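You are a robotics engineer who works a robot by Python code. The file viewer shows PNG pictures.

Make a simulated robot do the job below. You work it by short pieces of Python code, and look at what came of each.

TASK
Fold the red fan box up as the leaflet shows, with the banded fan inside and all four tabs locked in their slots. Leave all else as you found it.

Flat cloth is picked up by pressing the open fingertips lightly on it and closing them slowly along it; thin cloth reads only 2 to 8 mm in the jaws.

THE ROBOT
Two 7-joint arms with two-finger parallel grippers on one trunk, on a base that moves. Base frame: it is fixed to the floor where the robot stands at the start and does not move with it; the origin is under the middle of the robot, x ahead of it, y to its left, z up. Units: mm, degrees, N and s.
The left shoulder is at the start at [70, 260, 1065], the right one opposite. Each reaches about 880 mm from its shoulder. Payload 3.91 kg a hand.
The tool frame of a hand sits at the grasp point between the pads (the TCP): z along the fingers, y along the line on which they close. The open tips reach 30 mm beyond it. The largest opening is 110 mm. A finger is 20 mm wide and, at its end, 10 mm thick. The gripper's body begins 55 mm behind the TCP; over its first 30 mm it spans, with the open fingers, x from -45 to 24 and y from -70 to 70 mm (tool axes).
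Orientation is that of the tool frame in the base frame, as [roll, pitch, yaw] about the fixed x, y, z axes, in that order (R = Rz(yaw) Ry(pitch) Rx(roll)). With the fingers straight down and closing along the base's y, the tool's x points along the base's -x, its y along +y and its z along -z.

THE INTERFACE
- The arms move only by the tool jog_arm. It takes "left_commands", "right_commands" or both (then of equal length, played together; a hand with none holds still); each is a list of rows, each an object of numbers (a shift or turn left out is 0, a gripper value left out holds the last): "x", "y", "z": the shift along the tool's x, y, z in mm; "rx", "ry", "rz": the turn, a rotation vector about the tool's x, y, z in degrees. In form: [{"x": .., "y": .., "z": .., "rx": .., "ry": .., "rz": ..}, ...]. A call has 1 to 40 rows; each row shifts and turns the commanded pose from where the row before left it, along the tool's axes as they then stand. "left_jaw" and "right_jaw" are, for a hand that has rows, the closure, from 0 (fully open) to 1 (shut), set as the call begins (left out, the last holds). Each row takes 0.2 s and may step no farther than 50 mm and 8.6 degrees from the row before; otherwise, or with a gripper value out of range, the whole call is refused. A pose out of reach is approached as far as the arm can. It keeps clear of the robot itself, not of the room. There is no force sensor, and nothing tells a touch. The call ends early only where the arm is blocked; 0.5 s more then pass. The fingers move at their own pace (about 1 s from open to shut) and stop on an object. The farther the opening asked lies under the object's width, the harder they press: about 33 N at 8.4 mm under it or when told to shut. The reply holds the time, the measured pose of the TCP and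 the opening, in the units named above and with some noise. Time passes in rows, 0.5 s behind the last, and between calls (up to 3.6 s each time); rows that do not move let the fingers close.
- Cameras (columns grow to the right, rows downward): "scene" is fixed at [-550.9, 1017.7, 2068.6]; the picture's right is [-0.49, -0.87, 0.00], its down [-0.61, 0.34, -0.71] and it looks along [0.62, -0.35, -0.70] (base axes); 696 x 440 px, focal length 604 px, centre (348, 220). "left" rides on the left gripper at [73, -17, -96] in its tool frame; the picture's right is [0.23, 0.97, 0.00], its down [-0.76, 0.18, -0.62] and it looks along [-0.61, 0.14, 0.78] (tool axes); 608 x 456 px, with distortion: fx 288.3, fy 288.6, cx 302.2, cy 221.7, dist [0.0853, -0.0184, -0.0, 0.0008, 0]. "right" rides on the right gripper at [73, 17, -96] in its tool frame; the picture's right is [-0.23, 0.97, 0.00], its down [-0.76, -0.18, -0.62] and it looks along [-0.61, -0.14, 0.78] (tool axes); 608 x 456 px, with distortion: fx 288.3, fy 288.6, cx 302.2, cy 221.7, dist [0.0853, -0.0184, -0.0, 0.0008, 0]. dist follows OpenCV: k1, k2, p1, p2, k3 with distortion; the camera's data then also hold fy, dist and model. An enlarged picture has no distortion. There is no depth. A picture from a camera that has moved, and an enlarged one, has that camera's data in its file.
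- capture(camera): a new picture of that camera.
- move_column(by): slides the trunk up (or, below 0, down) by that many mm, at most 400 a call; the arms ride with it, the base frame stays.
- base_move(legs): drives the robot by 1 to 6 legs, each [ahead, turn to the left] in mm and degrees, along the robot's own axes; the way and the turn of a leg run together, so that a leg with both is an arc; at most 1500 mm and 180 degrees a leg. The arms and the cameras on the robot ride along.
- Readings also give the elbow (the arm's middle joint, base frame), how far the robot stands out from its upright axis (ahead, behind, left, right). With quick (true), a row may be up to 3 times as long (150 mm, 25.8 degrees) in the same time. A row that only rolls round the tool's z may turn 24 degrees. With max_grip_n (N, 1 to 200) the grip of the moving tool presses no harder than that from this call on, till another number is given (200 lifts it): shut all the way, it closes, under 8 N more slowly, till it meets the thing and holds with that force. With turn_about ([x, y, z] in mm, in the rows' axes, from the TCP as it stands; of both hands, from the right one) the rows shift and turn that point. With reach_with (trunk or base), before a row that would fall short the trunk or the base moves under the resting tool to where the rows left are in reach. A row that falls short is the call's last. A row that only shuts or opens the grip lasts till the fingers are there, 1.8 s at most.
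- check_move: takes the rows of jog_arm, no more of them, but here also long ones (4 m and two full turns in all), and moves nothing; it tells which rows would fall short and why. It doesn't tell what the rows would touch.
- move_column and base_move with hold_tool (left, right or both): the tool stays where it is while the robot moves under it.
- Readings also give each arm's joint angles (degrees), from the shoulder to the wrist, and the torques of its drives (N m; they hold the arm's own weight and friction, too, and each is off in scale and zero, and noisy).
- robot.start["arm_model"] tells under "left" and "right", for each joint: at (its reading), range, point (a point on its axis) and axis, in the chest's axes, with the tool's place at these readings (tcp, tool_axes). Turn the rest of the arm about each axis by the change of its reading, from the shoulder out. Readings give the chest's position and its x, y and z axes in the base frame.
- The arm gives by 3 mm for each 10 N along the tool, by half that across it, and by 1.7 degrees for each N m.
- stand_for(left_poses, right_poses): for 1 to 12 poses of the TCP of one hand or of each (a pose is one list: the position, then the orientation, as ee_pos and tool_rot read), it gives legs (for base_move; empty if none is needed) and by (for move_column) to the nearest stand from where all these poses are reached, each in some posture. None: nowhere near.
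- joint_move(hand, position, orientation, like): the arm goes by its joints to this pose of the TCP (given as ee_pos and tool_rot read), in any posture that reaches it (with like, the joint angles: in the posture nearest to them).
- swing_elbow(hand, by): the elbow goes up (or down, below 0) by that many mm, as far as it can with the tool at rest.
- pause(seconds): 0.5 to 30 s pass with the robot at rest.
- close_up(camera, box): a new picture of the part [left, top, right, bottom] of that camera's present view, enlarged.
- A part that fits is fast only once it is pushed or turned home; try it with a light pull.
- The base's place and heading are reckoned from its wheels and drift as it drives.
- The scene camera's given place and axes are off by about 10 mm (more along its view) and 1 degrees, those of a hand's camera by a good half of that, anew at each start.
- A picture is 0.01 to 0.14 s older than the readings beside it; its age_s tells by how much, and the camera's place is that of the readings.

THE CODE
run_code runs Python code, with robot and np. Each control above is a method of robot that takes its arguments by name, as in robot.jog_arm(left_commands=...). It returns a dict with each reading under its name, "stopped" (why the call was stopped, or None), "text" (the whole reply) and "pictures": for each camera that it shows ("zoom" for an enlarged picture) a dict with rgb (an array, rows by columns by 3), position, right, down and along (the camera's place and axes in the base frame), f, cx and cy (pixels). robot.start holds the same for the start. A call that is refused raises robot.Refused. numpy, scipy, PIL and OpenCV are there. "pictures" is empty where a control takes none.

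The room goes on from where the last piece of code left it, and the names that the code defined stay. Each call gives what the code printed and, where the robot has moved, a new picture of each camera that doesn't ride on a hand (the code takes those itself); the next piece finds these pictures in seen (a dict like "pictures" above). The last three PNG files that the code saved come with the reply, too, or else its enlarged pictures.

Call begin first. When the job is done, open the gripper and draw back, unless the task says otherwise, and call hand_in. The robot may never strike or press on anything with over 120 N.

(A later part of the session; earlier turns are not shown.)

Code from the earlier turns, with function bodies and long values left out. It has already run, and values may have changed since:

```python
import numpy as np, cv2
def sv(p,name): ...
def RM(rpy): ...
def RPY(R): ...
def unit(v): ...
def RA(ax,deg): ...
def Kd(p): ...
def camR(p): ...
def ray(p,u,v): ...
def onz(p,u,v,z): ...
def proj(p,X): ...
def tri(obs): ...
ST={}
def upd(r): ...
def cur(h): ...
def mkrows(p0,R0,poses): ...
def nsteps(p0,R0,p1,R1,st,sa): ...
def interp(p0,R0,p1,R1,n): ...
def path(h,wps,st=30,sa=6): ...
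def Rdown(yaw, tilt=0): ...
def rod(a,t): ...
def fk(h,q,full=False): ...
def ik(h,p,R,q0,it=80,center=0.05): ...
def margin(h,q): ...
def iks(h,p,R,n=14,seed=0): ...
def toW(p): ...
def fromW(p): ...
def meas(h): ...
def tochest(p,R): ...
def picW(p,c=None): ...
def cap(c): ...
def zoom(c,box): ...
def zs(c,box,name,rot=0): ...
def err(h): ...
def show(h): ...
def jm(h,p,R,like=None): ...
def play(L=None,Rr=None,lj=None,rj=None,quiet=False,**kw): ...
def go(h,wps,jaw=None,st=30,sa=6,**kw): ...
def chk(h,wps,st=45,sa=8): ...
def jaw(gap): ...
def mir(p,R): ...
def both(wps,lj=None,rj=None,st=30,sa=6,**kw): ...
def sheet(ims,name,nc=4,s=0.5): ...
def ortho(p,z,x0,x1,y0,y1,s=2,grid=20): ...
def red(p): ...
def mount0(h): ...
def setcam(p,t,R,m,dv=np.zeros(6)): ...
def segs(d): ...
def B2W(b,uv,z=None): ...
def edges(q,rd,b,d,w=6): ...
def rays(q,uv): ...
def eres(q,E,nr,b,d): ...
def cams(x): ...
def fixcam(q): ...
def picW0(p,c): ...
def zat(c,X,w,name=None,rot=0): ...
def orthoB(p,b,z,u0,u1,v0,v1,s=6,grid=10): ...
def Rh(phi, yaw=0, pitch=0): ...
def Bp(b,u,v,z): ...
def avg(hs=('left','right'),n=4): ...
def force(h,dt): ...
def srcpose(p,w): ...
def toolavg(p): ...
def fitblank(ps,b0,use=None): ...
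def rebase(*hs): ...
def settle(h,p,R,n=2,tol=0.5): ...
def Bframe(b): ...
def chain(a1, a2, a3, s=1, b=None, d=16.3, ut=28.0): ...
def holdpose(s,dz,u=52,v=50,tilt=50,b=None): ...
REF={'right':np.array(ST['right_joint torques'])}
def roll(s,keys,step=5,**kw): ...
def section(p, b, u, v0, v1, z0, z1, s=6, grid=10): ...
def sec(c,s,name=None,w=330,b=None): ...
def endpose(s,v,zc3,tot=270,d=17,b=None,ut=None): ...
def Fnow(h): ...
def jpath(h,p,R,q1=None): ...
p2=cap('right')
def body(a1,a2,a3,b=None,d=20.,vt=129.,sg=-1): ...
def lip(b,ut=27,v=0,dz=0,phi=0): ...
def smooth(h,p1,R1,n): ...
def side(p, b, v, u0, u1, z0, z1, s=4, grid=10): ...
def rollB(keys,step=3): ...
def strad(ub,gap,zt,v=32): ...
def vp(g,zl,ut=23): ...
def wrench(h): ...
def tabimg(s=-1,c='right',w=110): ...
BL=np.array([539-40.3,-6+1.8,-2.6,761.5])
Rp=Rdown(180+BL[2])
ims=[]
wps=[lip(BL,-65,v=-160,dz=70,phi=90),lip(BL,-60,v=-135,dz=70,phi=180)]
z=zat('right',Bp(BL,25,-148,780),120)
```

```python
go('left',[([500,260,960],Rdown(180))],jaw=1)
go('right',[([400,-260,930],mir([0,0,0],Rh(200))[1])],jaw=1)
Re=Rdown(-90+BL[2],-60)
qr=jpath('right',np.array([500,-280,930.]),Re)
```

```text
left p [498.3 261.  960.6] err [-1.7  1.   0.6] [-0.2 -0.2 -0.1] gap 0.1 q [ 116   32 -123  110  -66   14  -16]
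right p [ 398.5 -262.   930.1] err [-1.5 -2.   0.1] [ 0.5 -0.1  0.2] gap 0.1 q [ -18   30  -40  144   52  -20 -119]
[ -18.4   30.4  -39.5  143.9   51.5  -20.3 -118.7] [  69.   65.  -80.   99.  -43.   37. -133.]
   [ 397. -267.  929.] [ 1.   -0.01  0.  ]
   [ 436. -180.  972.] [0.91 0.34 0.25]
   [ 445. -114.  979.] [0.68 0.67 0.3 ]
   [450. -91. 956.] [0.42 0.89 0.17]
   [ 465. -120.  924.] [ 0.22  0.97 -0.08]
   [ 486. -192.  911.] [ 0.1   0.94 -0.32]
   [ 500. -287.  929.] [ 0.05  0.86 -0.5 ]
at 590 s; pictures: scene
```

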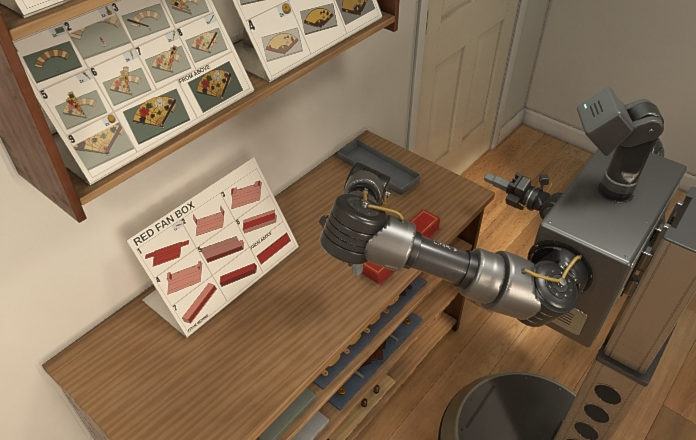

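```python
jm('right',np.array([500,-280,930.]),Re,like=qr)
def push(v,z=26): return Bp(BL,40,v,760.5+z)-Re@np.array([10,0,30.]),Re
assert 'every row' in chk('right',[push(-175,80),push(-165),push(-143)])
go('right',[push(-175,80)]);go('right',[push(-168,32)],st=12);settle('right',*push(-161))
go('left',[(Bp(BL,63,20,870),Rp),(Bp(BL,63,20,840),Rp)],st=20);settle('left',Bp(BL,63,20,834),Rp)
REF['left']=np.array(ST['left_joint torques'])
for dz in(2,0,-1.5,-3,-4):
    go('left',[(Bp(BL,63,20,828.4+dz),Rp)],st=2,quiet=True);F=Fnow('left');print(dz,meas('left')[0][2].round(1),F.round(1))
    if F[2]>6:break
def endimg():
    z=zat('right',Bp(BL,40,-150,790),230);return orthoB(z,BL,795.5,0,80,-165,-135,s=7,grid=5)
sv(cap('right'),'a.png');E0=endimg();sv(E0,'b.png')
```

```text
right p [ 499.9 -280.3  929.9] err [-0.1 -0.3 -0.1] [-0.  -0.1 -0.1] gap 0.1 q [  67   65  -77   99  -44   36 -134]
6 every row is in reach
right p [ 529.  -212.7  845.5] err [-0.3 -0.9 -1.3] [ 0.1 -0.2  0. ] gap 0.1 q [  61   52  -80   90  -38   30 -138]
right p [ 527.9 -205.1  799.3] err [-1.7 -0.3  0.5] [-0.  -0.1 -0.1] gap 0.1 q [  57   49  -82   84  -36   31 -142]
right settled [0.6 0.5 0.8]
left p [562.5  15.3 840.6] err [-0.   2.4  0.6] [ 0.1 -0.1 -0.1] gap 0.1 q [  96   -6 -122   70  -61   16  -14]
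left settled [ 0.3 -0.8  0.3]
2 829.6 [ 0.4 -0.6 -0.4]
0 828.8 [-0.1  0.3  1.6]
-1.5 828.8 [-0.8  0.9  6.8]
at 604 s; pictures: scene, a.png, b.png
```

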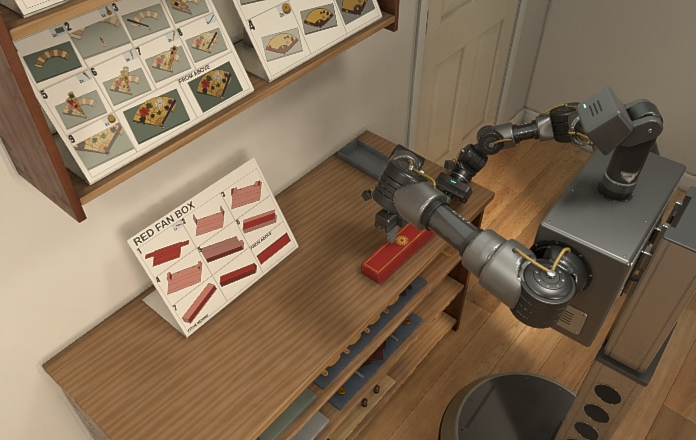

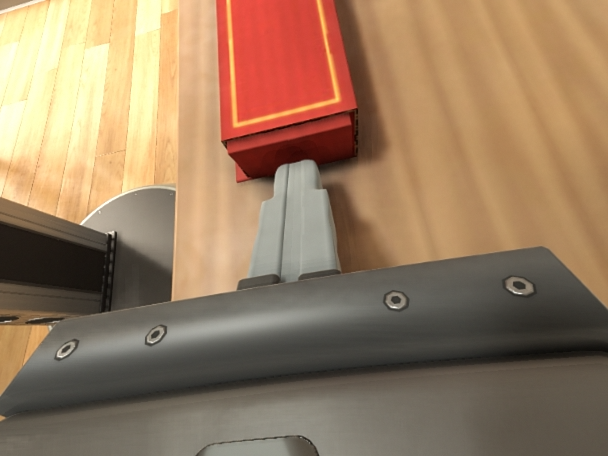

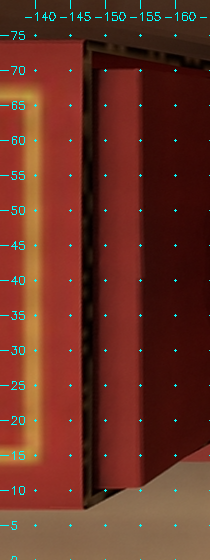

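```python
REF['right']=np.array(ST['right_joint torques']);ims=[E0]
for v in(-155,-152.5,-150.5,-148.5,-147):
    go('right',[push(v)],st=2,quiet=True);upd(robot.pause(seconds=.5));F=Fnow('right');print(v,err('right')[0].round(1),F.round(1),Fnow('left').round(1));ims.append(endimg())
    if abs(F[1])>7:break
upd(robot.pause(seconds=2))
go('right',[push(-161)],st=3,quiet=True);upd(robot.pause(seconds=1));ims.append(endimg())
sv(np.hstack(ims),'a.png');sv(cap('right'),'b.png')
```

```text
-155 [ 0.1  1.3 -3. ] [ 0.7  0.3 -1.4] [0.1 0.4 4.8]
-152.5 [-1.4 -0.9 -1.7] [-0.  -0.9 -1.5] [0.1 0.6 5. ]
-150.5 [-1.4 -2.5 -1.7] [-0.4 -5.2 -1.2] [0.2 1.8 4.9]
-148.5 [-0.3 -2.6 -1.2] [-0.5 -5.9 -1.8] [0.5 3.  5.1]
-147 [-0.1 -2.2 -2. ] [-0.9 -6.6 -1.4] [0.6 3.1 5.2]
at 613 s; pictures: scene, a.png, b.png
```

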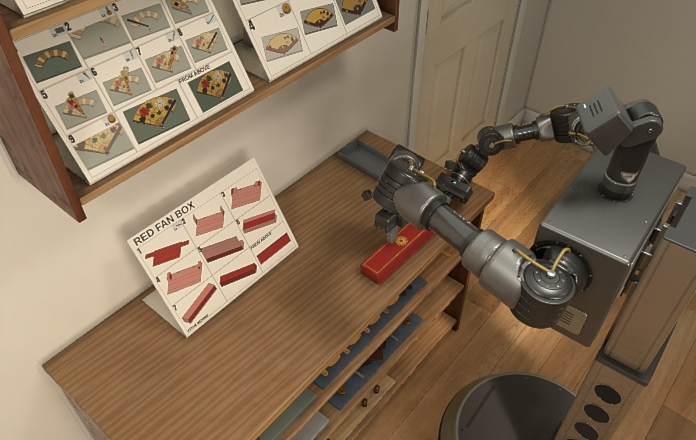

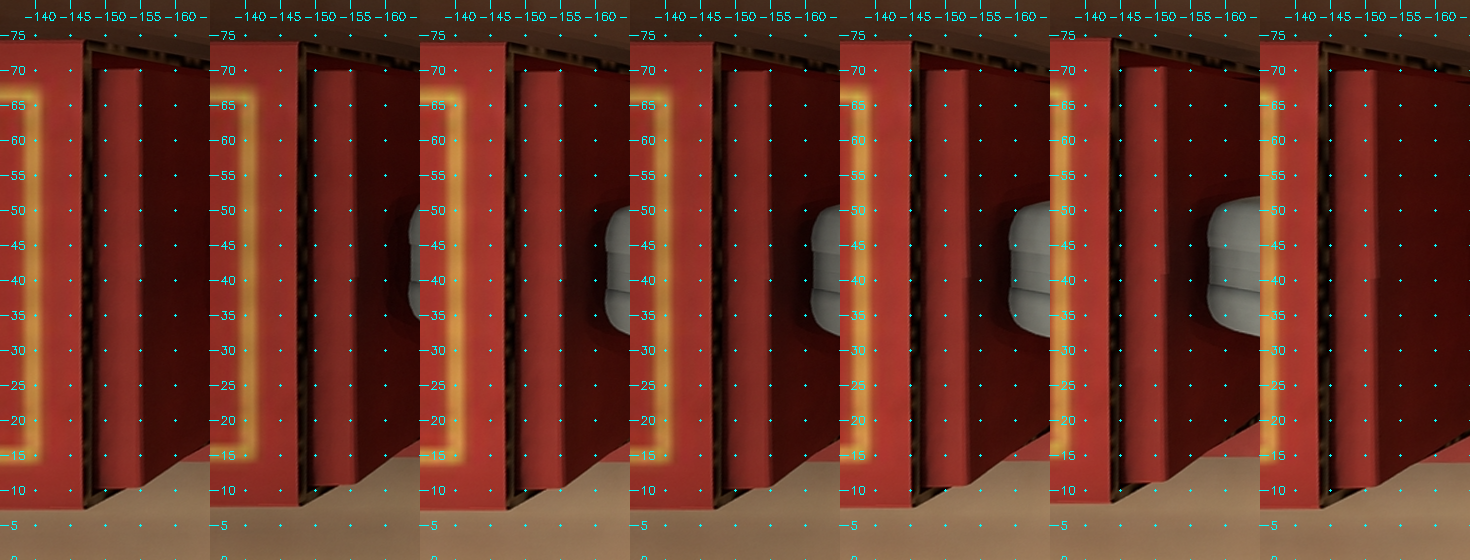

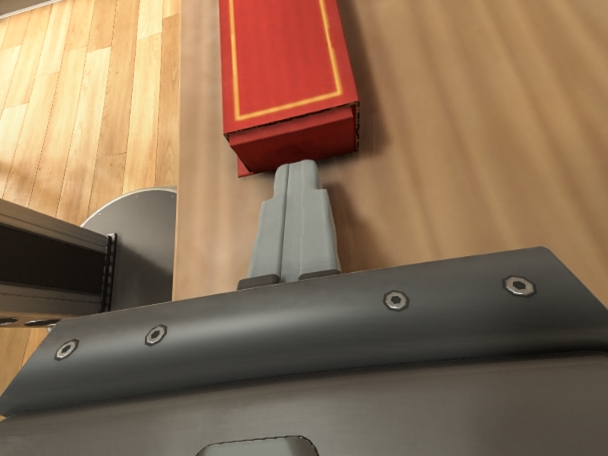

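```python
BL=BL+[0.2,3.5,0,0]
go('left',[(Bp(BL,63,20,836),Rp)],st=3,quiet=True);go('left',[(Bp(BL,50,10,880),Rp)],st=15,quiet=True)
go('right',[push(-200,60)],st=15,quiet=True)
Rv=Rdown(90+BL[2],88)
pv=Bp(BL,40,-125-34-40,880)
wps=[(Bp(BL,40,-260,920),Rdown(-90+BL[2],-88)),(Bp(BL,40,-260,920),RA(Rv[:,2],-90)@Rv),(Bp(BL,40,-260,920),Rv),(pv,Rv)]
for sg in(-90,90):
    wps[1]=(wps[1][0],RA(Rv[:,2],sg)@Rv);t=chk('right',wps,sa=8.5)
    if 'every row' in t:break
Rs=Rdown(90+BL[2])
chk('left',[(Bp(BL,40.3,0,880),Rs),(Bp(BL,40.3,0,810),Rs),(Bp(BL,40.3,0,965),Rs),(Bp(BL,40.3,-100,965),Rs)])
```

```text
28 every row is in reach
21 every row is in reach
at 617 s; pictures: scene
```

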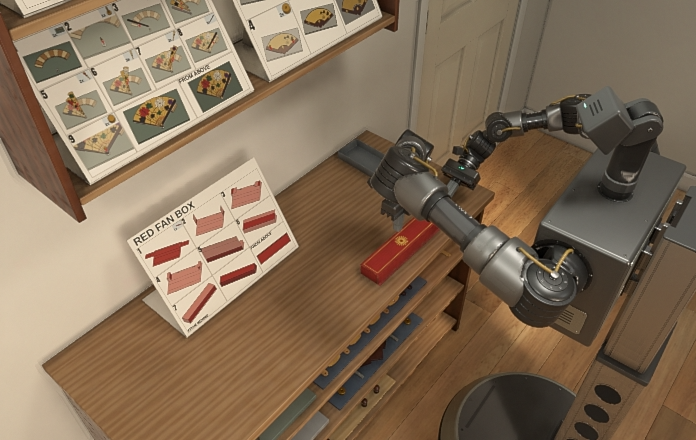

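```python
go('right',wps[:3],jaw=0,sa=8)
go('left',[(Bp(BL,40.3,0,880),Rs)],jaw=jaw(86));go('left',[(Bp(BL,40.3,0,835),Rs)],st=12);settle('left',Bp(BL,40.3,0,832),Rs)
p1=cap('left');sv(orthoB(p1,BL,798.2,-15,95,-30,130,s=4,grid=10),'a.png')
go('left',[(Bp(BL,40.3,0,812),Rs)],st=6)
play(lj=1,max_grip_n=7);upd(robot.pause(seconds=1.5));show('left')
play(smooth('left',Bp(BL,40.3,0,822),Rs,5));upd(robot.pause(seconds=1));sv(cap('right'),'b.png');zs('scene',[345,195,465,295],'c.png')
```

```text
right p [ 527.5 -263.4  917.4] err [ 0.5 -1.1 -2.6] [ 0.3  0.3 -0. ] gap 110.1 q [ 38  46 -31  76 -70  49  21]
left p [541.5  -3.6 879.6] err [ 2.4 -1.1 -0.4] [-0.  -0.3  0.1] gap 86.7 q [ 105   -9 -127   79  -54   22  -94]
left p [540.6  -4.  835.6] err [ 1.4 -1.5  0.6] [-0.  -0.2  0.3] gap 86.7 q [  98   -9 -126   75  -56   17  -97]
left settled [-0.1  0.4 -0.2]
left p [540.8  -2.6 812. ] err [ 1.6 -0.1  0. ] [-0.  -0.2  0.1] gap 86.7 q [  94   -9 -125   72  -57   14  -99]
left p [540.   -2.3 810.6] err [ 0.9  0.2 -1.4] [-0.  -0.2  0.1] gap 65.7 q [  94   -9 -125   72  -57   14  -99]
left p [540.   -2.3 810.6] err [ 0.9  0.2 -1.4] [-0.  -0.2  0.1] gap 65.7 q [  94   -9 -125   72  -57   14  -99]
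left p [540.2  -2.8 821.8] err [ 1.  -0.2 -0.2] [-0.  -0.2  0.1] gap 65.7 q [  96   -9 -124   73  -58   15  -99]
at 636 s; pictures: scene, a.png, b.png, c.png
```

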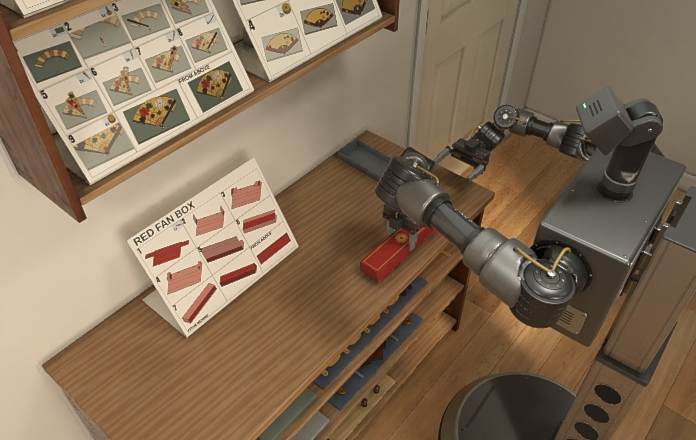

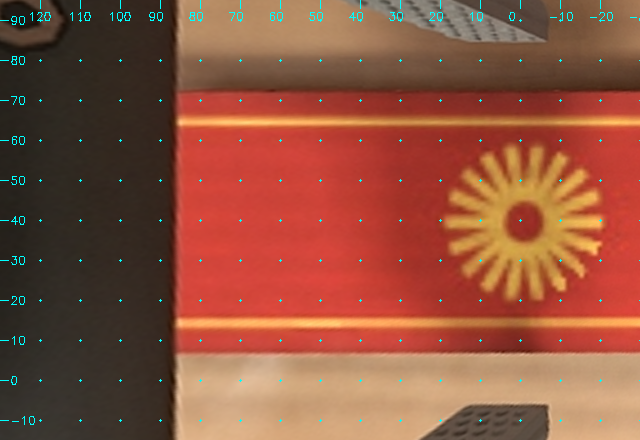

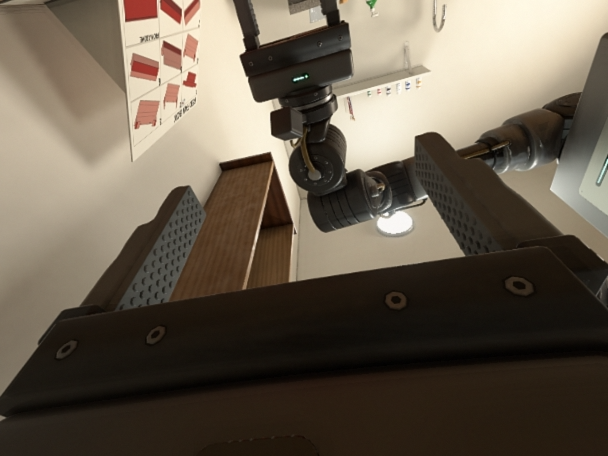

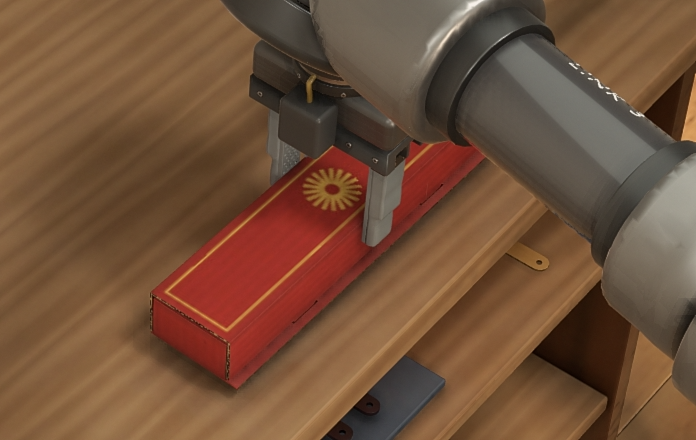

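```python
play(smooth('left',Bp(BL,40.3,0,967),Rs,16))
go('right',[(Bp(BL,40,-260,880),Rv),(Bp(BL,40,-185,880),Rv)],st=15);upd(robot.pause(seconds=.7))
BU=BL+[1,0,0,155]
sv(cap('right'),'a.png')
zr=zat('right',Bp(BL,40,-125,914.5),130);sv(zr,'b.png')
zl=zat('right',Bp(BL,40,125,914.5),70)
zf=zat('right',Bp(BL,8,-69,914.5),100)
sv(np.hstack([orthoB(zr,BU,914.5,15,65,-152,-110,s=12,grid=5),orthoB(zf,BU,914.5,-10,40,-90,-48,s=12,grid=5)]),'c.png')
```

```text
left p [539.4  -1.9 966.4] err [ 0.3  0.6 -0.6] [-0.  -0.2  0.1] gap 65.7 q [ 111   -6 -116   80  -66   25  -97]
right p [ 530.4 -187.9  877.2] err [-0.  -0.6 -2.8] [0.3 0.2 0.2] gap 110.1 q [ 35  38 -33  77 -64  42  22]
at 642 s; pictures: scene, a.png, b.png, c.png
```

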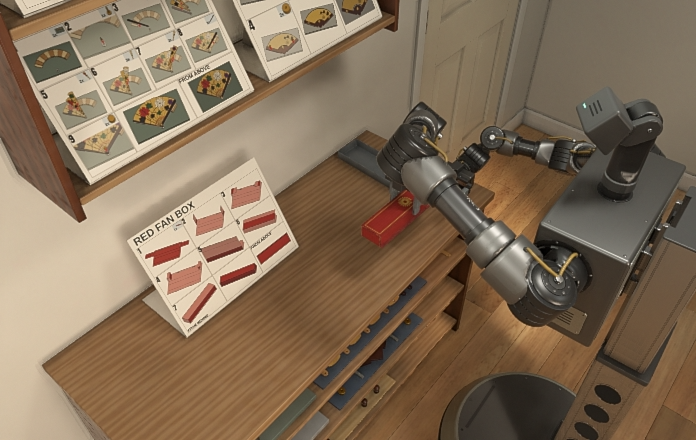

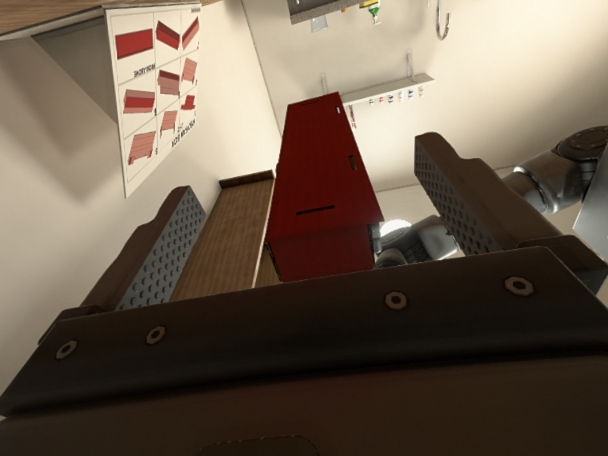

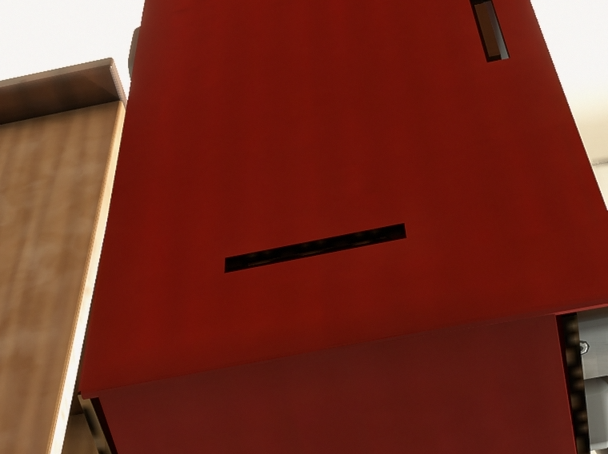

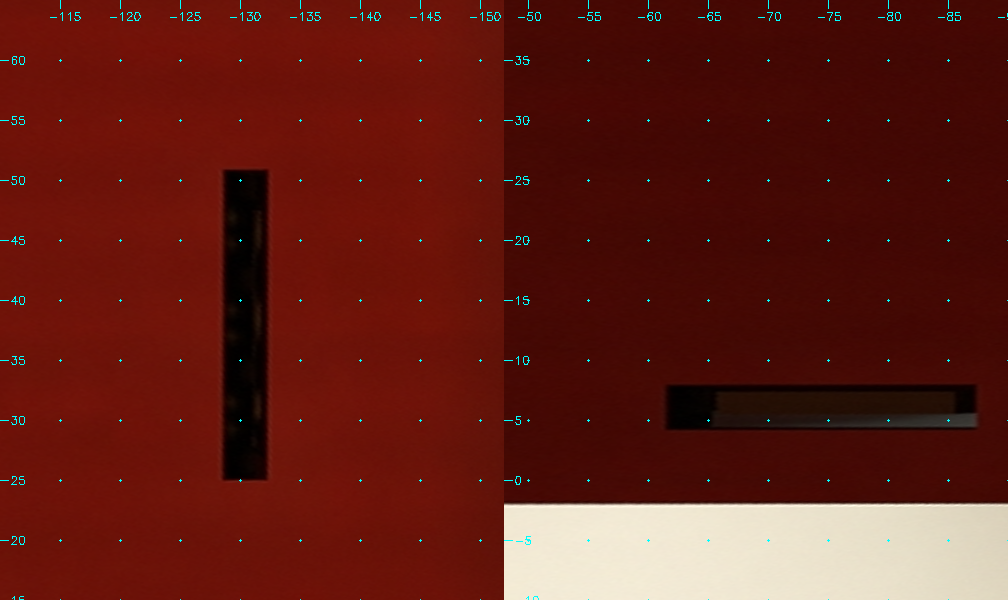

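```python
def bright(im,g=0.45): return (255*(np.clip(np.asarray(im,float)/110,0,1))**g).astype('uint8')
ims=[bright(orthoB(zat('right',Bp(BL,40,-130,914.5),70),BU,914.5,20,56,-138,-122,s=18,grid=0))]
Rv2=Rdown(90+BL[2],108)
w2=[(Bp(BL,40,-160,868),Rv),(Bp(BL,40,-150,870),Rv2)]
print(chk('right',w2)[:0])
go('right',w2[:1],st=8);upd(robot.pause(seconds=.7))
sv(cap('right'),'a.png')
z=zat('right',Bp(BL,40,-130,914.5),70);print(z['position'])
ims.append(bright(orthoB(z,BU,914.5,20,56,-138,-122,s=18,grid=0)))
z=zat('right',Bp(BL,40,125,914.5),60)
ims.append(bright(orthoB(z,BU,914.5,20,56,110,126,s=18,grid=0)))
sv(np.hstack(ims),'b.png')
```

```text
4 every row is in reach

right p [ 532.4 -161.7  865.8] err [ 0.8  0.7 -2.2] [ 0.3  0.2 -0.1] gap 110.1 q [ 34  36 -34  76 -62  39  22]
[ 508.06 -262.44  797.37]
at 644 s; pictures: scene, a.png, b.png
```

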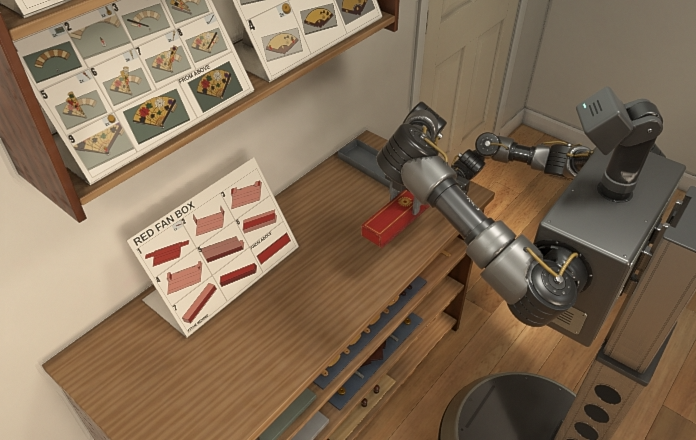

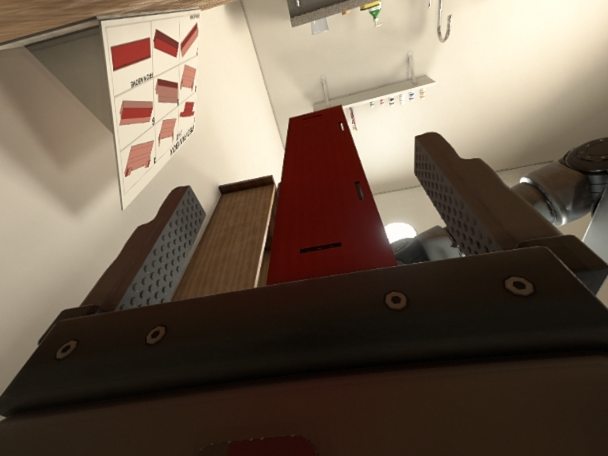

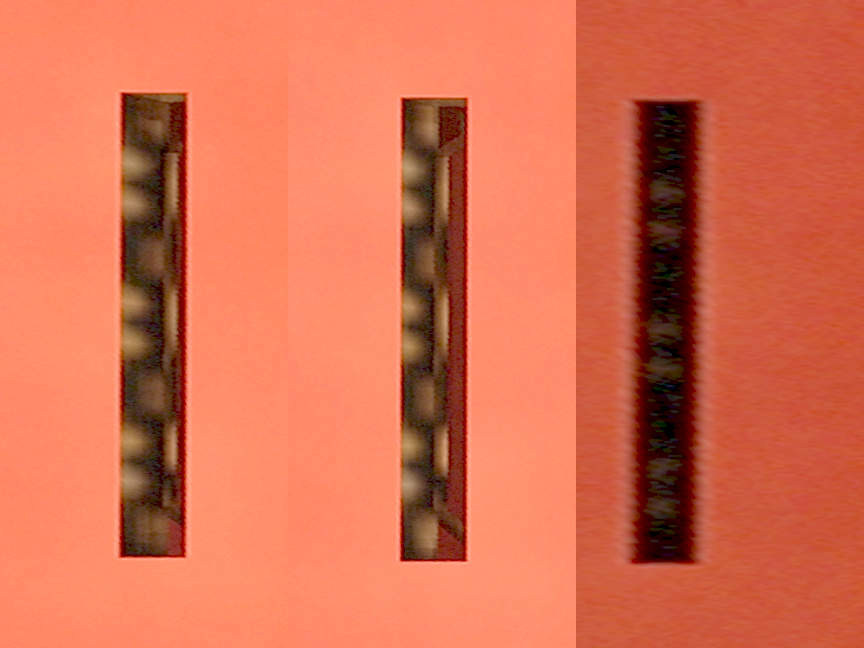

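```python
sv(section(p2,np.array([424.5,-2.4,-2.57,761.5]),10.3,-170,-110,-8,45,s=10,grid=5),'c.png')
go('right',[(Bp(BL,40,-215,868),Rv)],st=12)
pL=Bp(BL,40.3,0,972)
wl=[(pL,Rs),(pL,Rdown(180+BL[2])),(pL,Rdown(270+BL[2]))]
assert 'every row' in chk('left',wl)
go('left',wl,sa=4)
go('right',[(Bp(BL,40,-160,868),Rv)],st=10);upd(robot.pause(seconds=.7))
p=cap('right');sv(p,'a.png')
z=zat('right',Bp(BL,40,-127,919.5),80);print(z['position'])
sv(bright(orthoB(z,BU,919.5,20,62,-140,-114,s=18,grid=0)),'b.png')
```

```text
right p [ 530.4 -216.8  866.3] err [ 1.3  0.5 -1.7] [ 0.2  0.2 -0. ] gap 110.1 q [ 36  41 -36  72 -66  47  17]
25 every row is in reach
left p [539.2  -2.7 970.8] err [ 0.1 -0.2 -1.2] [-0.  -0.1 -0.3] gap 65.4 q [ 108   -5 -110   78  -72   22   80]
right p [ 532.5 -160.8  866.1] err [ 0.9  1.6 -1.9] [0.4 0.1 0.1] gap 110.1 q [ 34  35 -34  76 -62  40  21]
[ 508.49 -262.3   796.74]
at 658 s; pictures: scene, c.png, a.png, b.png
```

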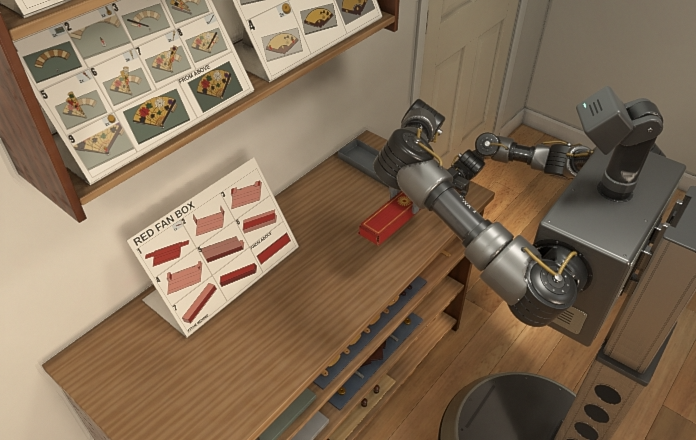

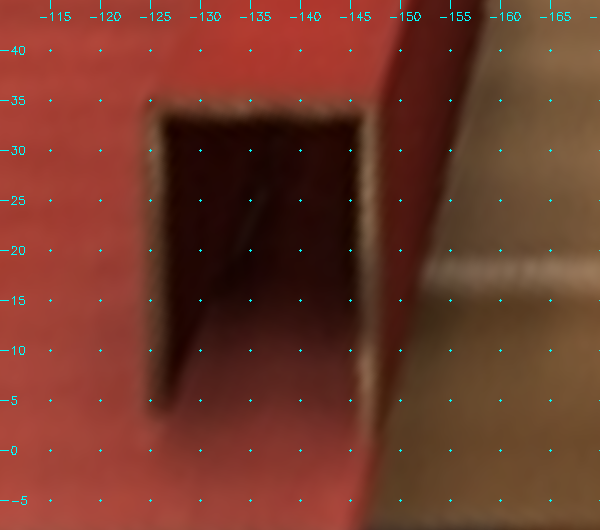

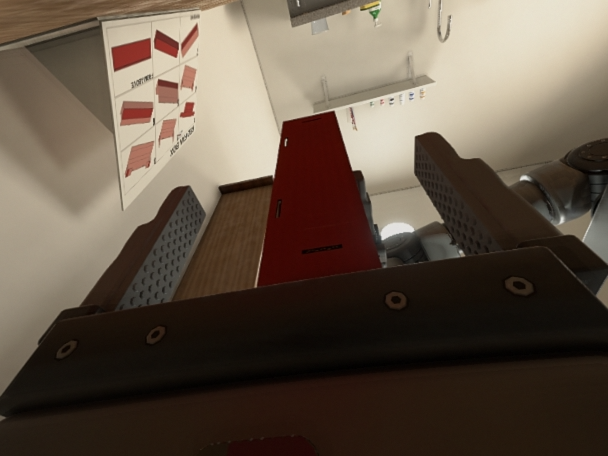

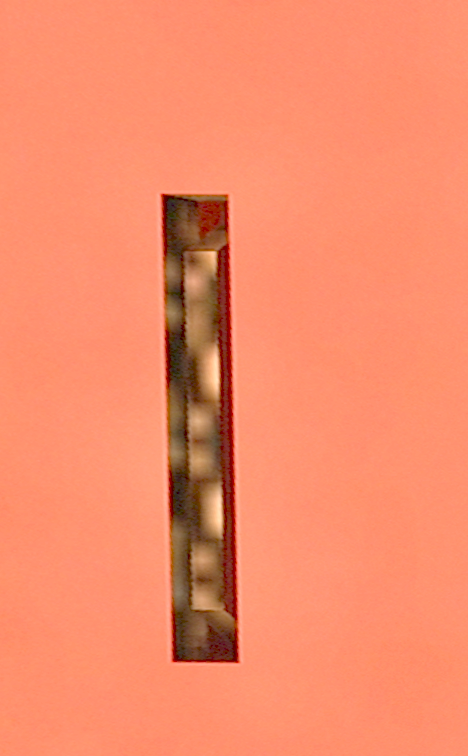

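```python
go('right',[(Bp(BL,40,-215,868),Rv),(Bp(BL,30,-280,930),Rv)],st=15)
go('left',[(pL,Rdown(180+BL[2])),(pL,Rs)],sa=4)
BL=np.array([424.5,-1,-2.2,761.5]);Rs=Rdown(90+BL[2])
play(smooth('left',Bp(BL,40.3,0,825),Rs,20));settle('left',Bp(BL,40.3,0,817),Rs)
REF['left']=np.array(ST['left_joint torques'])
for z in(814,812.5,811,810,809):
    go('left',[(Bp(BL,40.3,0,z),Rs)],st=2,quiet=True);F=Fnow('left');print(z,meas('left')[0].round(1),F.round(1))
    if F[2]>2.5:break
pt,Rt=mir([370,260,900.],Rh(0,2))
qr=jpath('right',pt,Rt)
```

```text
right p [ 517.5 -281.1  927.1] err [ 1.3  0.6 -2.9] [0.4 0.2 0.1] gap 110.1 q [ 36  49 -31  78 -70  51  22]
left p [539.6  -2.9 970.9] err [ 0.4 -0.3 -1.1] [-0.1  0.   0.1] gap 65.4 q [ 118   -9 -128   83  -51   32  -90]
left p [466.1  -2.6 823.3] err [ 1.4 -0.1 -1.7] [ 0.   0.  -0.1] gap 65.4 q [  99   -7 -125   93  -54    8  -83]
left settled [-1.  -0.4 -1. ]
814 [468.   -1.1 815.2] [ 0.1 -0.3 -2. ]
812.5 [466.2  -0.3 812.9] [0.1 0.3 0.4]
811 [464.4  -1.1 811.9] [ 0.6  0.2 -0.2]
810 [464.6  -1.1 811.6] [0.3 0.9 2.9]
[ 36.5  49.2 -30.6  77.7 -69.6  51.4  21.8] [-34.  12. -16. 140.  24. -13.  85.]
   [ 515. -289.  928.] [ 0.06  1.   -0.03]
   [ 499. -211.  879.] [0.13 0.99 0.  ]
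   [ 480. -151.  866.] [0.29 0.95 0.09]
   [ 462. -123.  878.] [0.51 0.84 0.2 ]
   [ 445. -137.  897.] [0.74 0.62 0.25]
   [ 418. -190.  907.] [0.93 0.3  0.19]
   [ 368. -265.  900.] [ 1.   -0.05  0.  ]
at 679 s; pictures: scene
```

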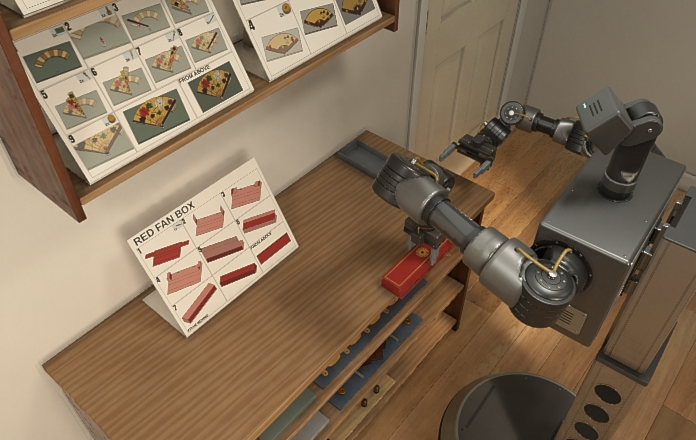

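```python
play(lj=jaw(88),max_grip_n=200,quiet=True)
go('left',[(Bp(BL,40.3,0,850),Rs)],st=10,quiet=True)
upd(robot.move_column(by=80));rebase('left','right');print(ST['chest position'])
wr=[([430,-290,980],mir([0,0,0],Rh(90,-45))[1]),([370,-250,930],mir([0,0,0],Rh(90,0))[1]),lip(BL,-45,v=-60,dz=30,phi=20),lip(BL,-30,v=-10,dz=0)]
t=chk('right',wr)
if 'every row' in t: go('right',wr,jaw=jaw(24))
upd(robot.pause(seconds=.5));p1=cap('left');sv(orthoB(p1,BL,798.2,-15,95,-60,160,s=4,grid=10),'a.png');sv(np.rot90(cap('right')['rgb'],1),'b.png')
```

```text
[-67.2, 82.8, 1259.3]
24 every row is in reach
right p [363.7  -9.2 761.2] err [-0.4 -0.5  0.7] [-0.2  0.  -0.2] gap 23.9 q [-11  -7 -60  69  66  20 102]
at 691 s; pictures: scene, a.png, b.png
```

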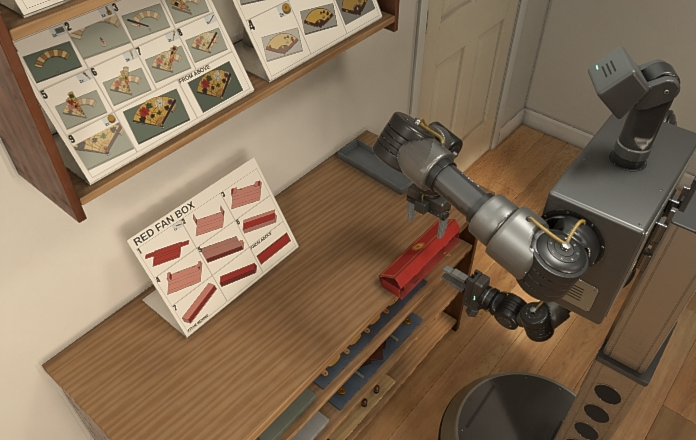

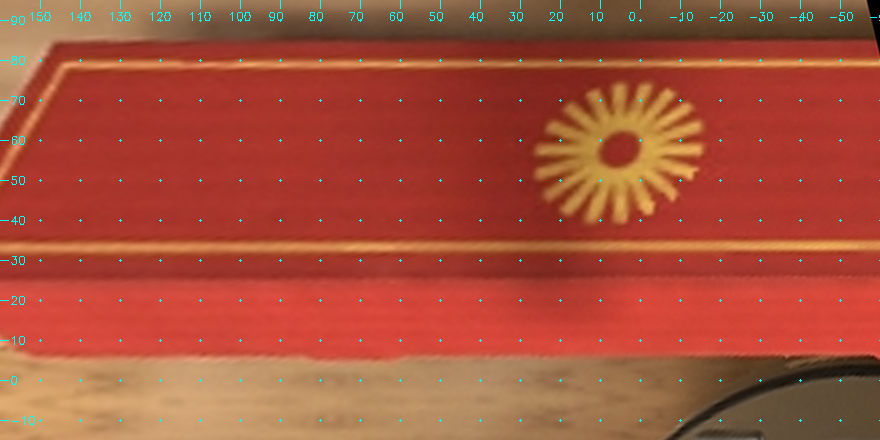

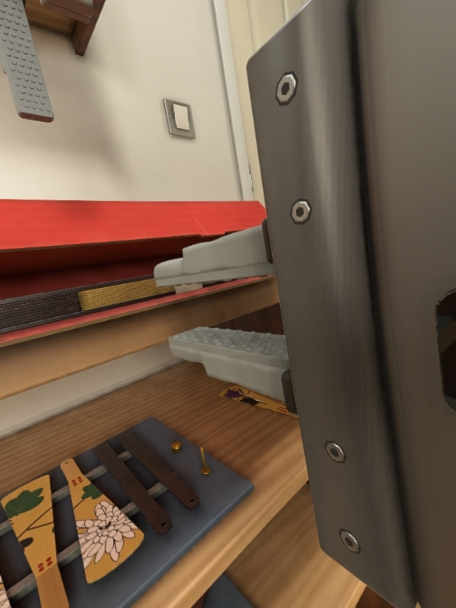

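```python
zs('scene',[365,205,485,305],'c.png')
wr=[lip(BL,-35,v=-125,dz=22,phi=0),lip(BL,-35,v=-125,dz=22,phi=135),lip(BL,-30,v=-125,dz=17,phi=270)]
t=chk('right',wr,sa=8.5);assert 'every row' in t
go('right',wr[:1],jaw=jaw(60));upd(robot.pause(seconds=.5))
z=zat('right',Bp(BL,10,-135,778),130);i0=section(z,BL,10.3,-165,-105,-8,50,s=10,grid=5)
go('right',wr[1:],sa=8);upd(robot.pause(seconds=.5))
z=zat('right',Bp(BL,10,-135,778),170);i1=section(z,BL,10.3,-165,-105,-8,50,s=10,grid=5)
sv(np.hstack([i0,i1]),'a.png');sv(cap('right'),'b.png')
```

```text
35 every row is in reach
right p [ 355.1 -122.7  784.7] err [0.3 0.7 2.2] [-0.2  0.2 -0.1] gap 60.1 q [-13  11 -62  91  67  12 101]
right p [ 359.9 -124.3  777.7] err [ 0.2 -0.7  0.2] [-0.3  0.1 -0.1] gap 60.1 q [ -10   12  -67   88   72   10 -166]
at 700 s; pictures: scene, c.png, a.png, b.png
```

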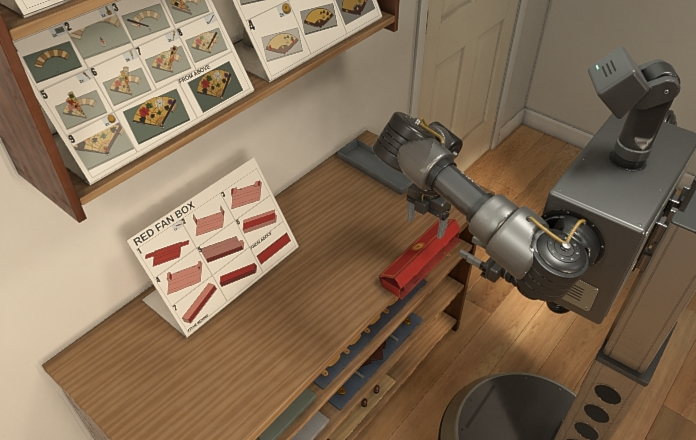

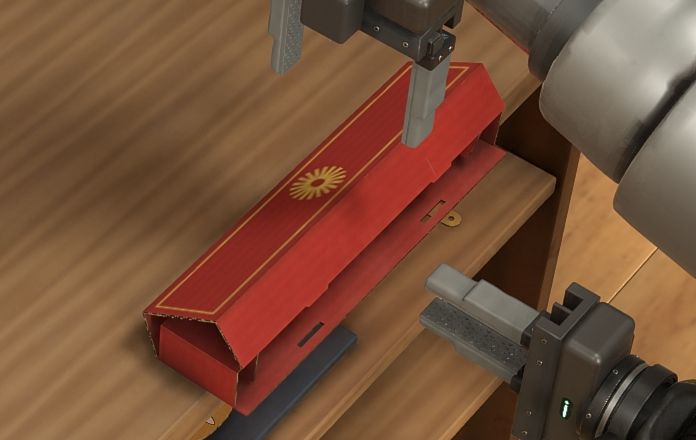

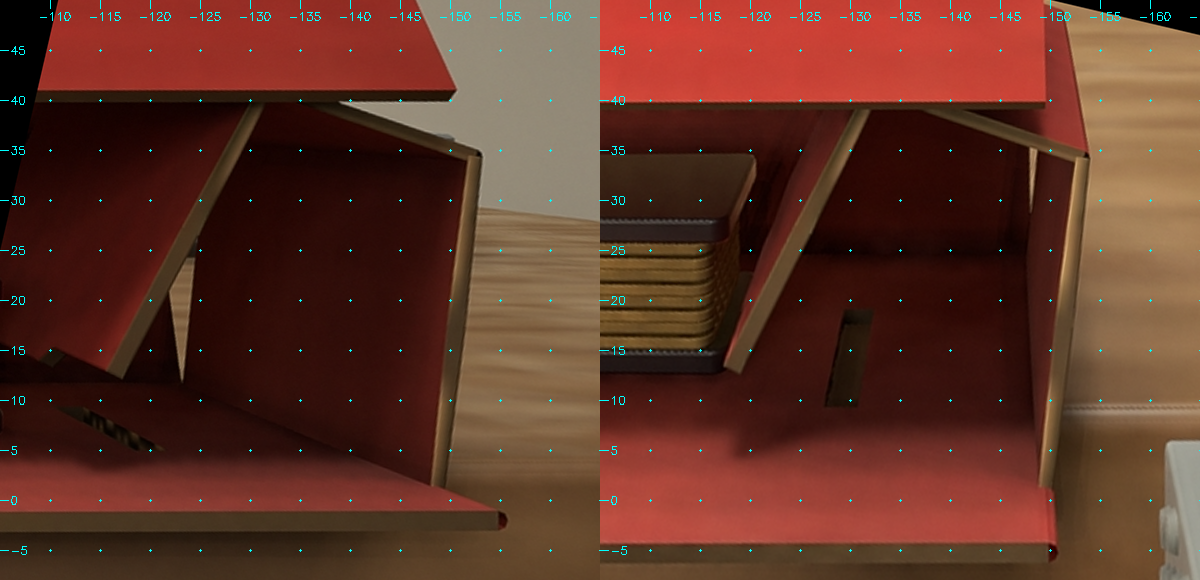

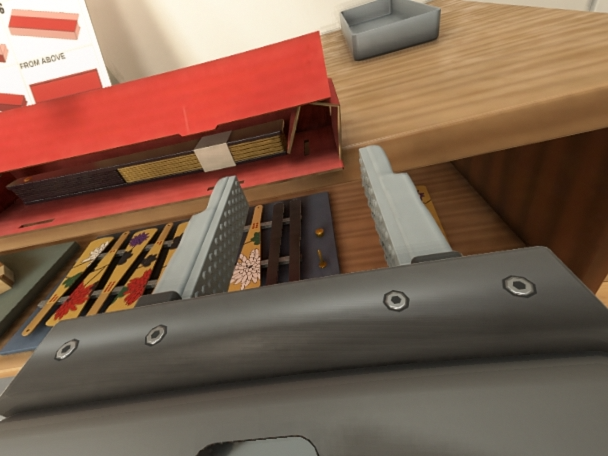

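```python
z=zat('right',Bp(BL,15,-110,765),260);zz=zat('right',Bp(BL,10,69,762),150)
sv(np.vstack([np.hstack([orthoB(z,BL,761.5,-10,70,-160,-50,s=6,grid=10),orthoB(z,BL,777,-10,70,-160,-50,s=6,grid=10)]),orthoB(zz,BL,761.5,-10,30,-60,160,s=6,grid=10)]),'a.png')
go('left',[([470,290,1000],Rdown(180,0))])
pt=np.array([400,260,930.]);Rt=Rh(0,BL[2]);ql=jpath('left',pt,Rt)
```

```text
left p [ 469.   290.4 1001. ] err [-1.   0.4  1. ] [ 0.  -0.1  0.2] gap 88.1 q [ 112   39 -123  116  -66    7  -16]
[ 111.5   38.6 -122.8  116.4  -65.7    6.7  -16.1] [-19.  33. -42. 128.  47.  -9.  95.]
   [ 473.  285. 1000.] [ 0. -0. -1.]
   [418. 129. 941.] [-0.13 -0.47 -0.87]
   [369.  10. 956.] [-0.17 -0.84 -0.52]
   [ 366.  -40. 1006.] [ 0.03 -1.   -0.09]
   [ 406.   -7. 1032.] [ 0.42 -0.89  0.19]
   [ 438.  100. 1000.] [ 0.82 -0.54  0.2 ]
   [405. 254. 930.] [ 1.   -0.05  0.  ]
at 704 s; pictures: scene, a.png
```

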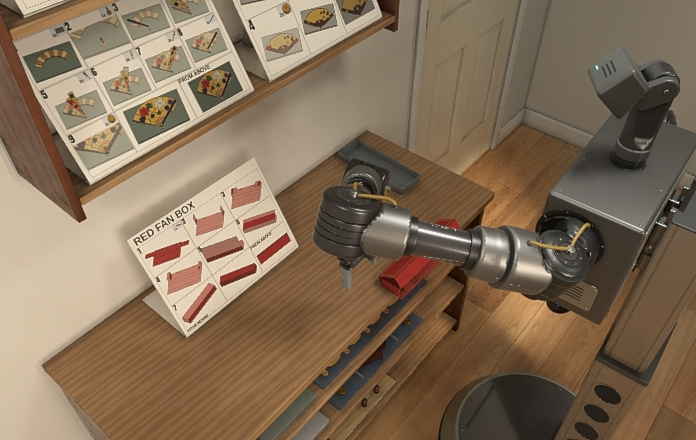

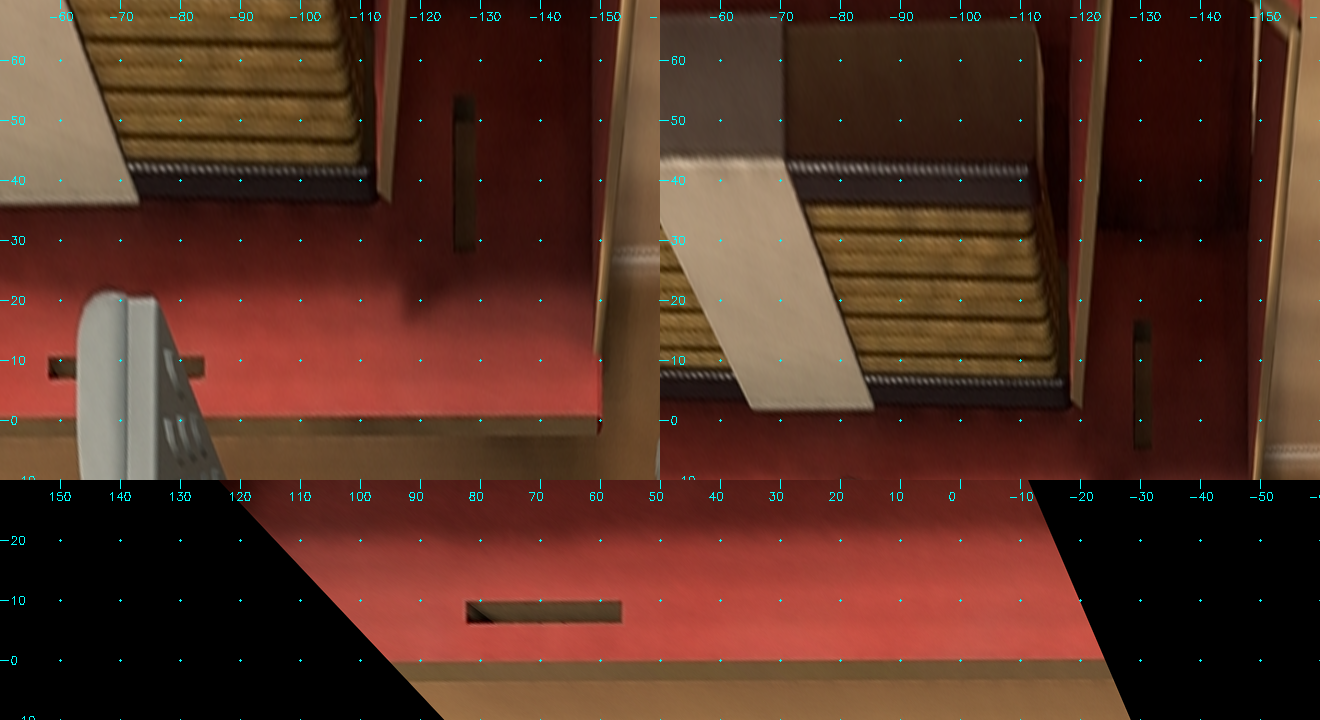

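```python
BL=BL+[0.4,-1.5,0,0]
jm('left',pt,Rt,like=ql)
def lipL(b,ut,v,dz=0,phi=0): return Bp(b,ut-30,v,b[3]-1+dz),Bframe(b)@Rh(phi)
wl=[lipL(BL,-40,140,60),lipL(BL,-30,100,0)]
assert 'every row' in chk('left',wl+[lipL(BL,24,100)])
go('left',wl,jaw=jaw(24),st=20);settle('left',*lipL(BL,-10,100))
go('left',[lipL(BL,18,100)],st=7);settle('left',*lipL(BL,23,100,0.2))
sv(np.rot90(cap('left')['rgb'],-1),'a.png');sv(cap('right'),'b.png')
```

```text
left p [399.8 260.4 930.8] err [-0.2  0.4  0.8] [-0.  -0.2 -0.2] gap 88.1 q [-19  32 -40 128  46  -8  95]
8 every row is in reach
left p [369.2 100.  760.5] err [0.4 0.3 0. ] [-0.1 -0.2  0.3] gap 23.7 q [-17   4 -48  85  47  21  98]
left settled [ 0.4 -0.9 -0.4]
left p [415.8  97.8 762.8] err [-1.  -0.1  2.3] [ 0.1 -0.2  0.2] gap 23.7 q [-12   3 -45  83  44  18  98]
left settled [-0. -1.  0.]
at 716 s; pictures: scene, a.png, b.png
```

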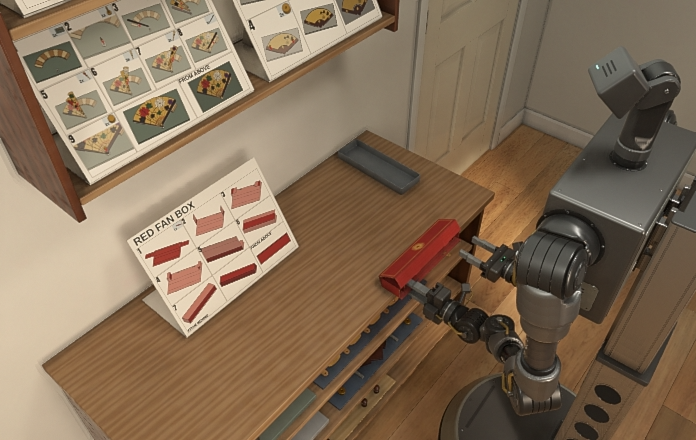

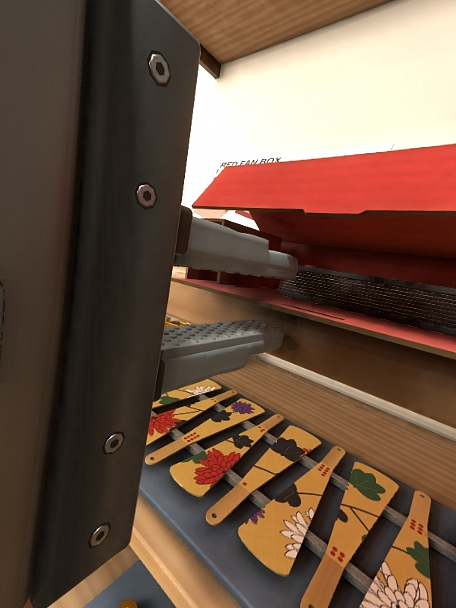

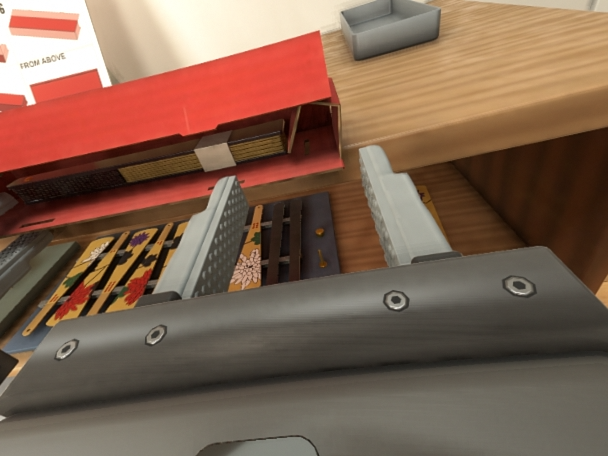

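```python
play(lj=1);upd(robot.pause(seconds=1))
def rsec(w=170):
    z=zat('right',Bp(BL,10,-135,778),w);return section(z,BL,10.3,-160,-105,-8,48,s=10,grid=5)
i0=rsec()
wr=[endpose(-1,129.5,41,tot=246,d=19,ut=-5)]
go('right',wr,jaw=jaw(12),st=10);settle('right',*wr[0]);upd(robot.pause(seconds=.5))
sv(np.hstack([i0,rsec()]),'a.png');sv(cap('right'),'b.png')
z=zat('left',Bp(BL,10,135,778),170);sv(section(z,BL,10.3,105,160,-8,48,s=10,grid=5),'c.png')
```

```text
left p [422.4  97.2 761.1] err [0.6 0.5 0.4] [-0.  -0.2 -0.5] gap 1.5 q [-11   3 -45  82  44  17  98]
right p [ 384.  -122.9  783.5] err [-1.3 -0.1 -0.6] [ 0.   0.  -0.1] gap 11.4 q [  -9   11  -62   89   67    9 -144]
right settled [-0.  -0.5  0.9]
at 720 s; pictures: scene, a.png, b.png, c.png
```

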